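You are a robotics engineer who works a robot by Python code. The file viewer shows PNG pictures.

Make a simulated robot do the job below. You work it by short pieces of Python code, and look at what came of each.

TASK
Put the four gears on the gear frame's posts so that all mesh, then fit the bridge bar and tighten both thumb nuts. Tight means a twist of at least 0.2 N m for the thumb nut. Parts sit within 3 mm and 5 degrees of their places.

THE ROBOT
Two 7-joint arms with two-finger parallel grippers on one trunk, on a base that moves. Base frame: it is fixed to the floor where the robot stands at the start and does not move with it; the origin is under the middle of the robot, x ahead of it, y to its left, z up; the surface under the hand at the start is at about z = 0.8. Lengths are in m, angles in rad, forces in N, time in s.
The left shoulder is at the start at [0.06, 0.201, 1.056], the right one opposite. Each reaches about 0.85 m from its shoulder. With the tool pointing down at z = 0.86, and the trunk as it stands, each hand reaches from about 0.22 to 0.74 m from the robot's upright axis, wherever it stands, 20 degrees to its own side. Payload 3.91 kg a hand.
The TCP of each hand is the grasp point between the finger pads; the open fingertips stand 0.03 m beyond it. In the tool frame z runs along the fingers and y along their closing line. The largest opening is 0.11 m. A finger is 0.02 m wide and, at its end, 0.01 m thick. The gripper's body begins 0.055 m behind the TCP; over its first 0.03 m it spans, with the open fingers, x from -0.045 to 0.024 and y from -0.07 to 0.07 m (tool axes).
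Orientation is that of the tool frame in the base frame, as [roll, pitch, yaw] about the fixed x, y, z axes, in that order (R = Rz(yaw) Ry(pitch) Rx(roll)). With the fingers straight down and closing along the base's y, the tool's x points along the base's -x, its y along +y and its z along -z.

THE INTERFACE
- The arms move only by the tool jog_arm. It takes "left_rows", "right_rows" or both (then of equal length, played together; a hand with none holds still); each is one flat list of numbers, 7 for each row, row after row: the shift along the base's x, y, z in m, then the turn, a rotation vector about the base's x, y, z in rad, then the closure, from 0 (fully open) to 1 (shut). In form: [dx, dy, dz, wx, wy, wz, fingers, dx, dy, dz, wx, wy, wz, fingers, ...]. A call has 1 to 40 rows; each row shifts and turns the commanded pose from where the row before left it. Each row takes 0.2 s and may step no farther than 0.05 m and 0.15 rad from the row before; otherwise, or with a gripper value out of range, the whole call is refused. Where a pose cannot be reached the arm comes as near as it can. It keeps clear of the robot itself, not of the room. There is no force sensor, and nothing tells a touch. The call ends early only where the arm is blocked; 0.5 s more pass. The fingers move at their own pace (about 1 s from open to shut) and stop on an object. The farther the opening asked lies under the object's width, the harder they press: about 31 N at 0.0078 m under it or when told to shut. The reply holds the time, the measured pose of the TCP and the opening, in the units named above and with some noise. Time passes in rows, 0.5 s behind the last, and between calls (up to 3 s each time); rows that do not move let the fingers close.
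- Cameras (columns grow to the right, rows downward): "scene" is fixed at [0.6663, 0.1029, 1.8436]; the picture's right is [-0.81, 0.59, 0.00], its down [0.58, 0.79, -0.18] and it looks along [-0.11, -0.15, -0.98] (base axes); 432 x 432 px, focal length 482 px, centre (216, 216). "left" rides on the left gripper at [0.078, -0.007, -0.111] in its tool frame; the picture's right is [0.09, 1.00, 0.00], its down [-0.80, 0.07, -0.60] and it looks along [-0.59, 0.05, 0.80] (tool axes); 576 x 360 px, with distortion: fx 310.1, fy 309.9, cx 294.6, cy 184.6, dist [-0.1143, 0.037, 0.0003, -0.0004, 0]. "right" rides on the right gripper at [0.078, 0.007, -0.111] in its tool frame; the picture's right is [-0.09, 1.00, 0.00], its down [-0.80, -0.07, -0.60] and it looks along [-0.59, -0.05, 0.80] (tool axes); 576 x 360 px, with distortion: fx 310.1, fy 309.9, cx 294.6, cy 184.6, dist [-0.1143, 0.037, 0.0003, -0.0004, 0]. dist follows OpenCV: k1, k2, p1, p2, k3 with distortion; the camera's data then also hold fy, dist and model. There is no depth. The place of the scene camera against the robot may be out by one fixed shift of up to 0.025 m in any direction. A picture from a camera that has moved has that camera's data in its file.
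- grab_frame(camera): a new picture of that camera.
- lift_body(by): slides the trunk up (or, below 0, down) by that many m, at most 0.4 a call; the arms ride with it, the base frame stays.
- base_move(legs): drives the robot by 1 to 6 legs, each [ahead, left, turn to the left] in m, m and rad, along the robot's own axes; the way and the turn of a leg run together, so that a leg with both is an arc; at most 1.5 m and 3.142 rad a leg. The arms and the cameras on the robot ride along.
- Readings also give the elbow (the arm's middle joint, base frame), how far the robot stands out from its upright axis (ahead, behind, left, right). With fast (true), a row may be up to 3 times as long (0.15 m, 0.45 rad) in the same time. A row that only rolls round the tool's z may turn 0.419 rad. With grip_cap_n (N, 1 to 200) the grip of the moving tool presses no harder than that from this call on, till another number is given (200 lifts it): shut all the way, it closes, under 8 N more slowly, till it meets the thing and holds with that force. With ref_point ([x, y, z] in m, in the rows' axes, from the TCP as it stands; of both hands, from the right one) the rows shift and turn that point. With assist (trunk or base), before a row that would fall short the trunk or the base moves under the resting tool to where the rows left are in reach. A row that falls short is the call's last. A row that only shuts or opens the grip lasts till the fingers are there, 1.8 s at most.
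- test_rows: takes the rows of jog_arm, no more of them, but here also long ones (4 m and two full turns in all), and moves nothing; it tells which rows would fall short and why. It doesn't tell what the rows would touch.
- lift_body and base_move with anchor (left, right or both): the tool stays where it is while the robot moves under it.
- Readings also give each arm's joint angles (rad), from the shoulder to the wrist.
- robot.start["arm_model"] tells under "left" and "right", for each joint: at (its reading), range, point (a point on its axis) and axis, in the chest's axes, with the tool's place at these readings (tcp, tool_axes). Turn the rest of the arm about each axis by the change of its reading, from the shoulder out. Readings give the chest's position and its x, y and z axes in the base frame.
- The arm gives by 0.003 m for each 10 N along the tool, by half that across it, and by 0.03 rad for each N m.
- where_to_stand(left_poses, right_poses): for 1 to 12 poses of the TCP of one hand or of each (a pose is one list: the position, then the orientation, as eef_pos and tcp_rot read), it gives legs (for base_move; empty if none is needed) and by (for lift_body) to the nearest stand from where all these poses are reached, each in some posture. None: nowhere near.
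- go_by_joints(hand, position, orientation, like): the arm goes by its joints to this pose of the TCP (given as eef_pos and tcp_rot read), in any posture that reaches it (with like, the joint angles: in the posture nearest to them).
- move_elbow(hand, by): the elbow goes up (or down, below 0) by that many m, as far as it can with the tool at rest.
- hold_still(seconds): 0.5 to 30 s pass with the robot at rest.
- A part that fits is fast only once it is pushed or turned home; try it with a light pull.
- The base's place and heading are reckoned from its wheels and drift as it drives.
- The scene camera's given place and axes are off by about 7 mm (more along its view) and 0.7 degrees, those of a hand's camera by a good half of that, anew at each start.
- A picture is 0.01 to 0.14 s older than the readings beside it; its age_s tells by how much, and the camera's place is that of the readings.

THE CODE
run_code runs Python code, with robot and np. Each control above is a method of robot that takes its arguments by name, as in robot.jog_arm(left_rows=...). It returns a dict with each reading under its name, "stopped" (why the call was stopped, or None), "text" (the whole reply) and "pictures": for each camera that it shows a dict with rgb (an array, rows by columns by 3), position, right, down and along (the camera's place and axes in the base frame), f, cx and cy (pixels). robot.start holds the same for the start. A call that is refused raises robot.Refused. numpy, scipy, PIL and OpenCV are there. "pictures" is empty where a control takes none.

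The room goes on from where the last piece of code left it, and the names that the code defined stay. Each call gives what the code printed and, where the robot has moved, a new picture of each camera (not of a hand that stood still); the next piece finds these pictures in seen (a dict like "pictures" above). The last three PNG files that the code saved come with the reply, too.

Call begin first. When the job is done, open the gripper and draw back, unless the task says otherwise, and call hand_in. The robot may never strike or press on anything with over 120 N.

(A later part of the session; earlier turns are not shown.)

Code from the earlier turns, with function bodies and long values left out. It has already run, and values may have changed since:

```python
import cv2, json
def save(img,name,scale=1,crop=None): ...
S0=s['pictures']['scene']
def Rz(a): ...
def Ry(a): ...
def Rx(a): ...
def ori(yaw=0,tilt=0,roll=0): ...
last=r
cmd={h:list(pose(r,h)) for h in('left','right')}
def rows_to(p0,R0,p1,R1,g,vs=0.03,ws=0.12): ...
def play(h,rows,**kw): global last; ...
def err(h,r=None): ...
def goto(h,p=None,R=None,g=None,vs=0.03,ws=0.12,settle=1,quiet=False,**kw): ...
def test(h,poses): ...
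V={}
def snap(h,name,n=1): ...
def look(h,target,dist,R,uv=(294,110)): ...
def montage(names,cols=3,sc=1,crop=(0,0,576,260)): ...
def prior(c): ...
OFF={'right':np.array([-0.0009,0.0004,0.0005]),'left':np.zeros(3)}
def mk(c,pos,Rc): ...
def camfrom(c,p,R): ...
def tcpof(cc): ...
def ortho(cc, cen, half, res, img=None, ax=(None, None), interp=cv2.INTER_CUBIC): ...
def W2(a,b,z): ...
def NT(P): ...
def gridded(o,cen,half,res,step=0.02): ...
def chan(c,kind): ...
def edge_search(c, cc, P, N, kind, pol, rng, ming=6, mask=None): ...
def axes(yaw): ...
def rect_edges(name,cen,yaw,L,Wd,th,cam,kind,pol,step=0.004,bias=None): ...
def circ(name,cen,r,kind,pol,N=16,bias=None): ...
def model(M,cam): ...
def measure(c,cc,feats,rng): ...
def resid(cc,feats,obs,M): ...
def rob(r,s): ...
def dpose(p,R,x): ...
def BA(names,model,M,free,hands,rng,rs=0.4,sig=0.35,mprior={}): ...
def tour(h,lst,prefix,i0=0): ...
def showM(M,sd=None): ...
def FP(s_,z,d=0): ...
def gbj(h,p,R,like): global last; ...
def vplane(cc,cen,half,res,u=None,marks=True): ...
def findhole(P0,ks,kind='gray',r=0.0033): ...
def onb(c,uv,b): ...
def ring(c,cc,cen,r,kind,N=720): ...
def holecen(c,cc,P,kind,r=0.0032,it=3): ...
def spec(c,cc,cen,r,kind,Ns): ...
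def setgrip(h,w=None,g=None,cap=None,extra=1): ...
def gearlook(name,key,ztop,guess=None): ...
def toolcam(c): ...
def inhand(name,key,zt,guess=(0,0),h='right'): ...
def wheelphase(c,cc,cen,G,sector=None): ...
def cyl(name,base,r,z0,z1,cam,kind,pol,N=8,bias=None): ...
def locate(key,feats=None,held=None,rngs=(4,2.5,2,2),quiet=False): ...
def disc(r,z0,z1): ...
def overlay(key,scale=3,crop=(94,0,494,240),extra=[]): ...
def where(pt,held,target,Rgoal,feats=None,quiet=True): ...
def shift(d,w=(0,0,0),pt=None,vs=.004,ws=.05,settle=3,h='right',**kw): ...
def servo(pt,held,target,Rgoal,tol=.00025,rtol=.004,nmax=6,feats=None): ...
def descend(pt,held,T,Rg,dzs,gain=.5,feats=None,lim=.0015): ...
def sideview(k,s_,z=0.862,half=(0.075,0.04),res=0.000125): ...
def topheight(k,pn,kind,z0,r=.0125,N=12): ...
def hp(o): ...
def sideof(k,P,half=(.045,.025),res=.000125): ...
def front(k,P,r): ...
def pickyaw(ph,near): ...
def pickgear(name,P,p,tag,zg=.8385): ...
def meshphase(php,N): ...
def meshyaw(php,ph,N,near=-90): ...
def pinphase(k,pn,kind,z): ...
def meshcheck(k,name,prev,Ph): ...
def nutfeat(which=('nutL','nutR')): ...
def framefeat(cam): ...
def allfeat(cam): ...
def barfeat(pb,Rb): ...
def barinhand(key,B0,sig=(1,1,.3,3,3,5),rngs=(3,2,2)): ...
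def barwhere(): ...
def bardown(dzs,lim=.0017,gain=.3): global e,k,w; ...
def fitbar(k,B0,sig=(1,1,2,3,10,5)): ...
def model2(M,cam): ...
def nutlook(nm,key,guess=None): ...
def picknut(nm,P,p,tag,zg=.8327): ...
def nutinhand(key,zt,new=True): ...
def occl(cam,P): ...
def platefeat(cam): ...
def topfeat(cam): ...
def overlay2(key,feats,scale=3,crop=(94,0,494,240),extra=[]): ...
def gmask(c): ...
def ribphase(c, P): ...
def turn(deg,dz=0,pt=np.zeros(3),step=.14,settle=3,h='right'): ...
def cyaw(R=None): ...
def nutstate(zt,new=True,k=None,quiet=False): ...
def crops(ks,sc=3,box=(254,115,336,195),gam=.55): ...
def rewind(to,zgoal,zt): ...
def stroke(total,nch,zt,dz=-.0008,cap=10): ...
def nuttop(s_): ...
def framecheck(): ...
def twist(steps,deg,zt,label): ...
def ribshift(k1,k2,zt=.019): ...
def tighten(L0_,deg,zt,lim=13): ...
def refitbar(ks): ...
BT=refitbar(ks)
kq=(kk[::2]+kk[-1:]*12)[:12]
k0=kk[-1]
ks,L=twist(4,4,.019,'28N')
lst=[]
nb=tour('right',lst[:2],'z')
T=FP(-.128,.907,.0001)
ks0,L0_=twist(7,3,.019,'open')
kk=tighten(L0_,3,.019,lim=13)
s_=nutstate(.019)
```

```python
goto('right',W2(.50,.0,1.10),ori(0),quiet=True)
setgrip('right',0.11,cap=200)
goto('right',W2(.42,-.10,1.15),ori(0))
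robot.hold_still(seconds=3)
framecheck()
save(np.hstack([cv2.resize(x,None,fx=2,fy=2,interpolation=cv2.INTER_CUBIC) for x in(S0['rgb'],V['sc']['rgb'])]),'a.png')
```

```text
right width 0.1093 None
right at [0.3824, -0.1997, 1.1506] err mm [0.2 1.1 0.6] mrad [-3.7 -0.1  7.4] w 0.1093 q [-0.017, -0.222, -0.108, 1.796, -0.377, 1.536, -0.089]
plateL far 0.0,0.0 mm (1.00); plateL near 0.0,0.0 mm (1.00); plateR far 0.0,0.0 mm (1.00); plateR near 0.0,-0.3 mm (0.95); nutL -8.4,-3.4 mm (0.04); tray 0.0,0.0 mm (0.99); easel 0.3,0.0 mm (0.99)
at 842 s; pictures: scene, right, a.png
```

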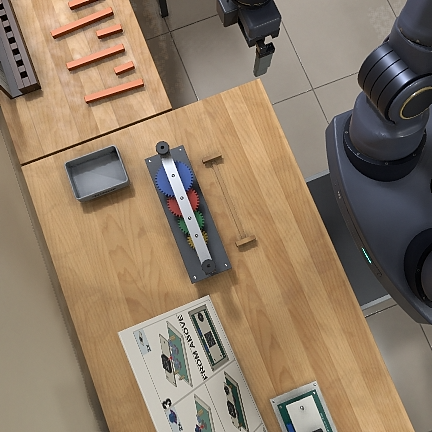

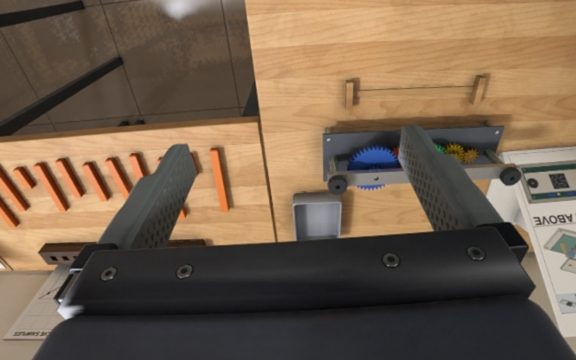

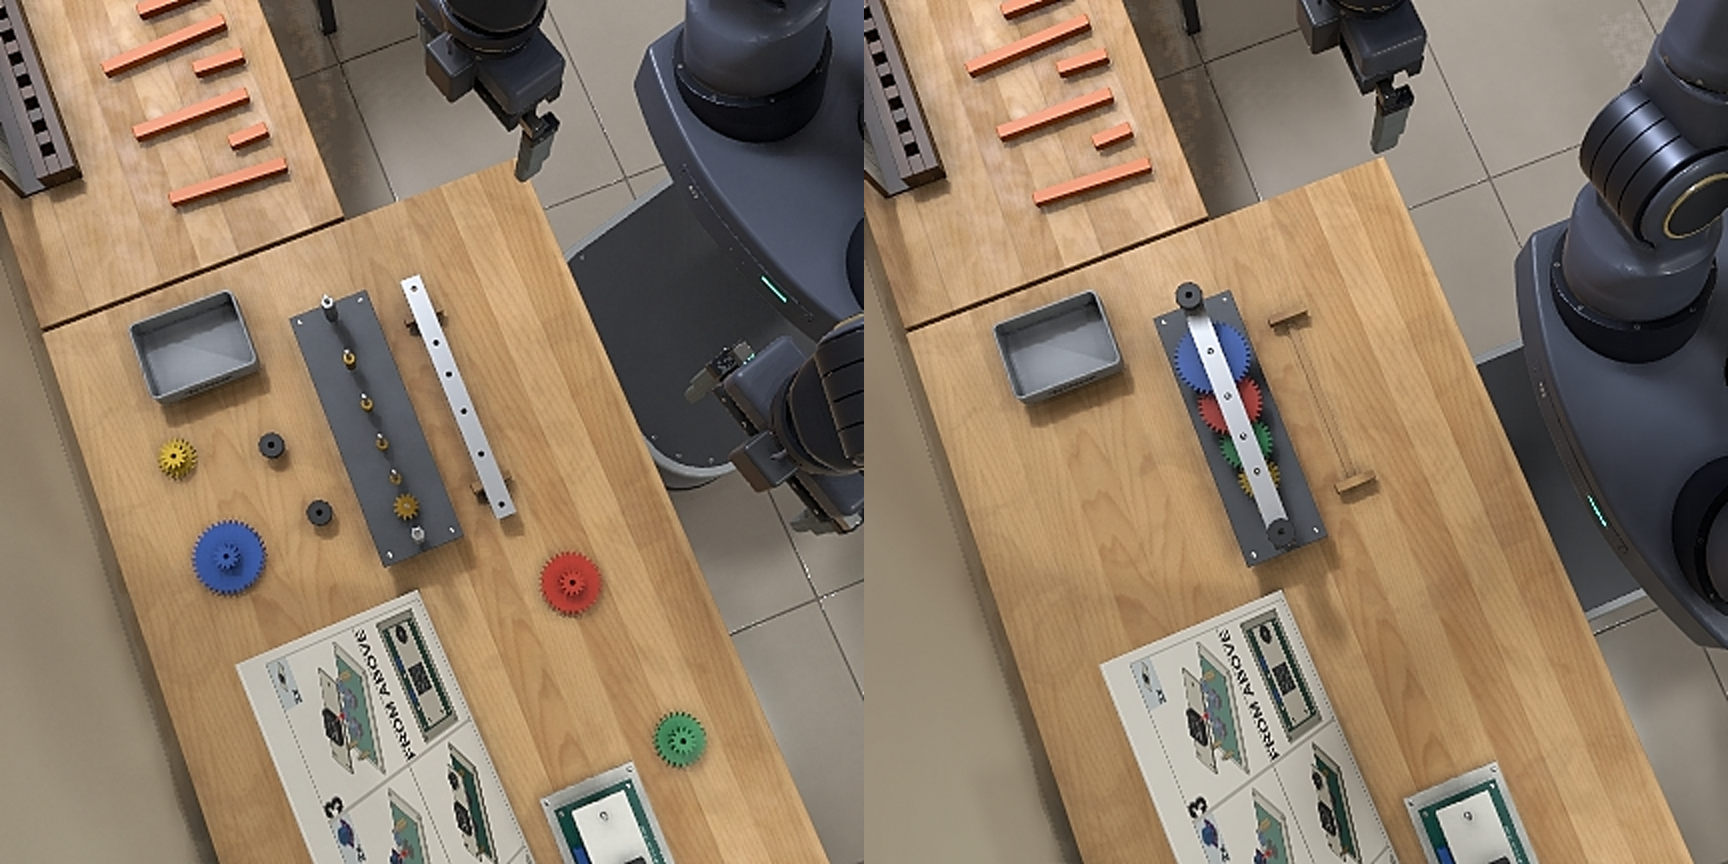

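Request:
hand_in()

```text
Handed in.
```

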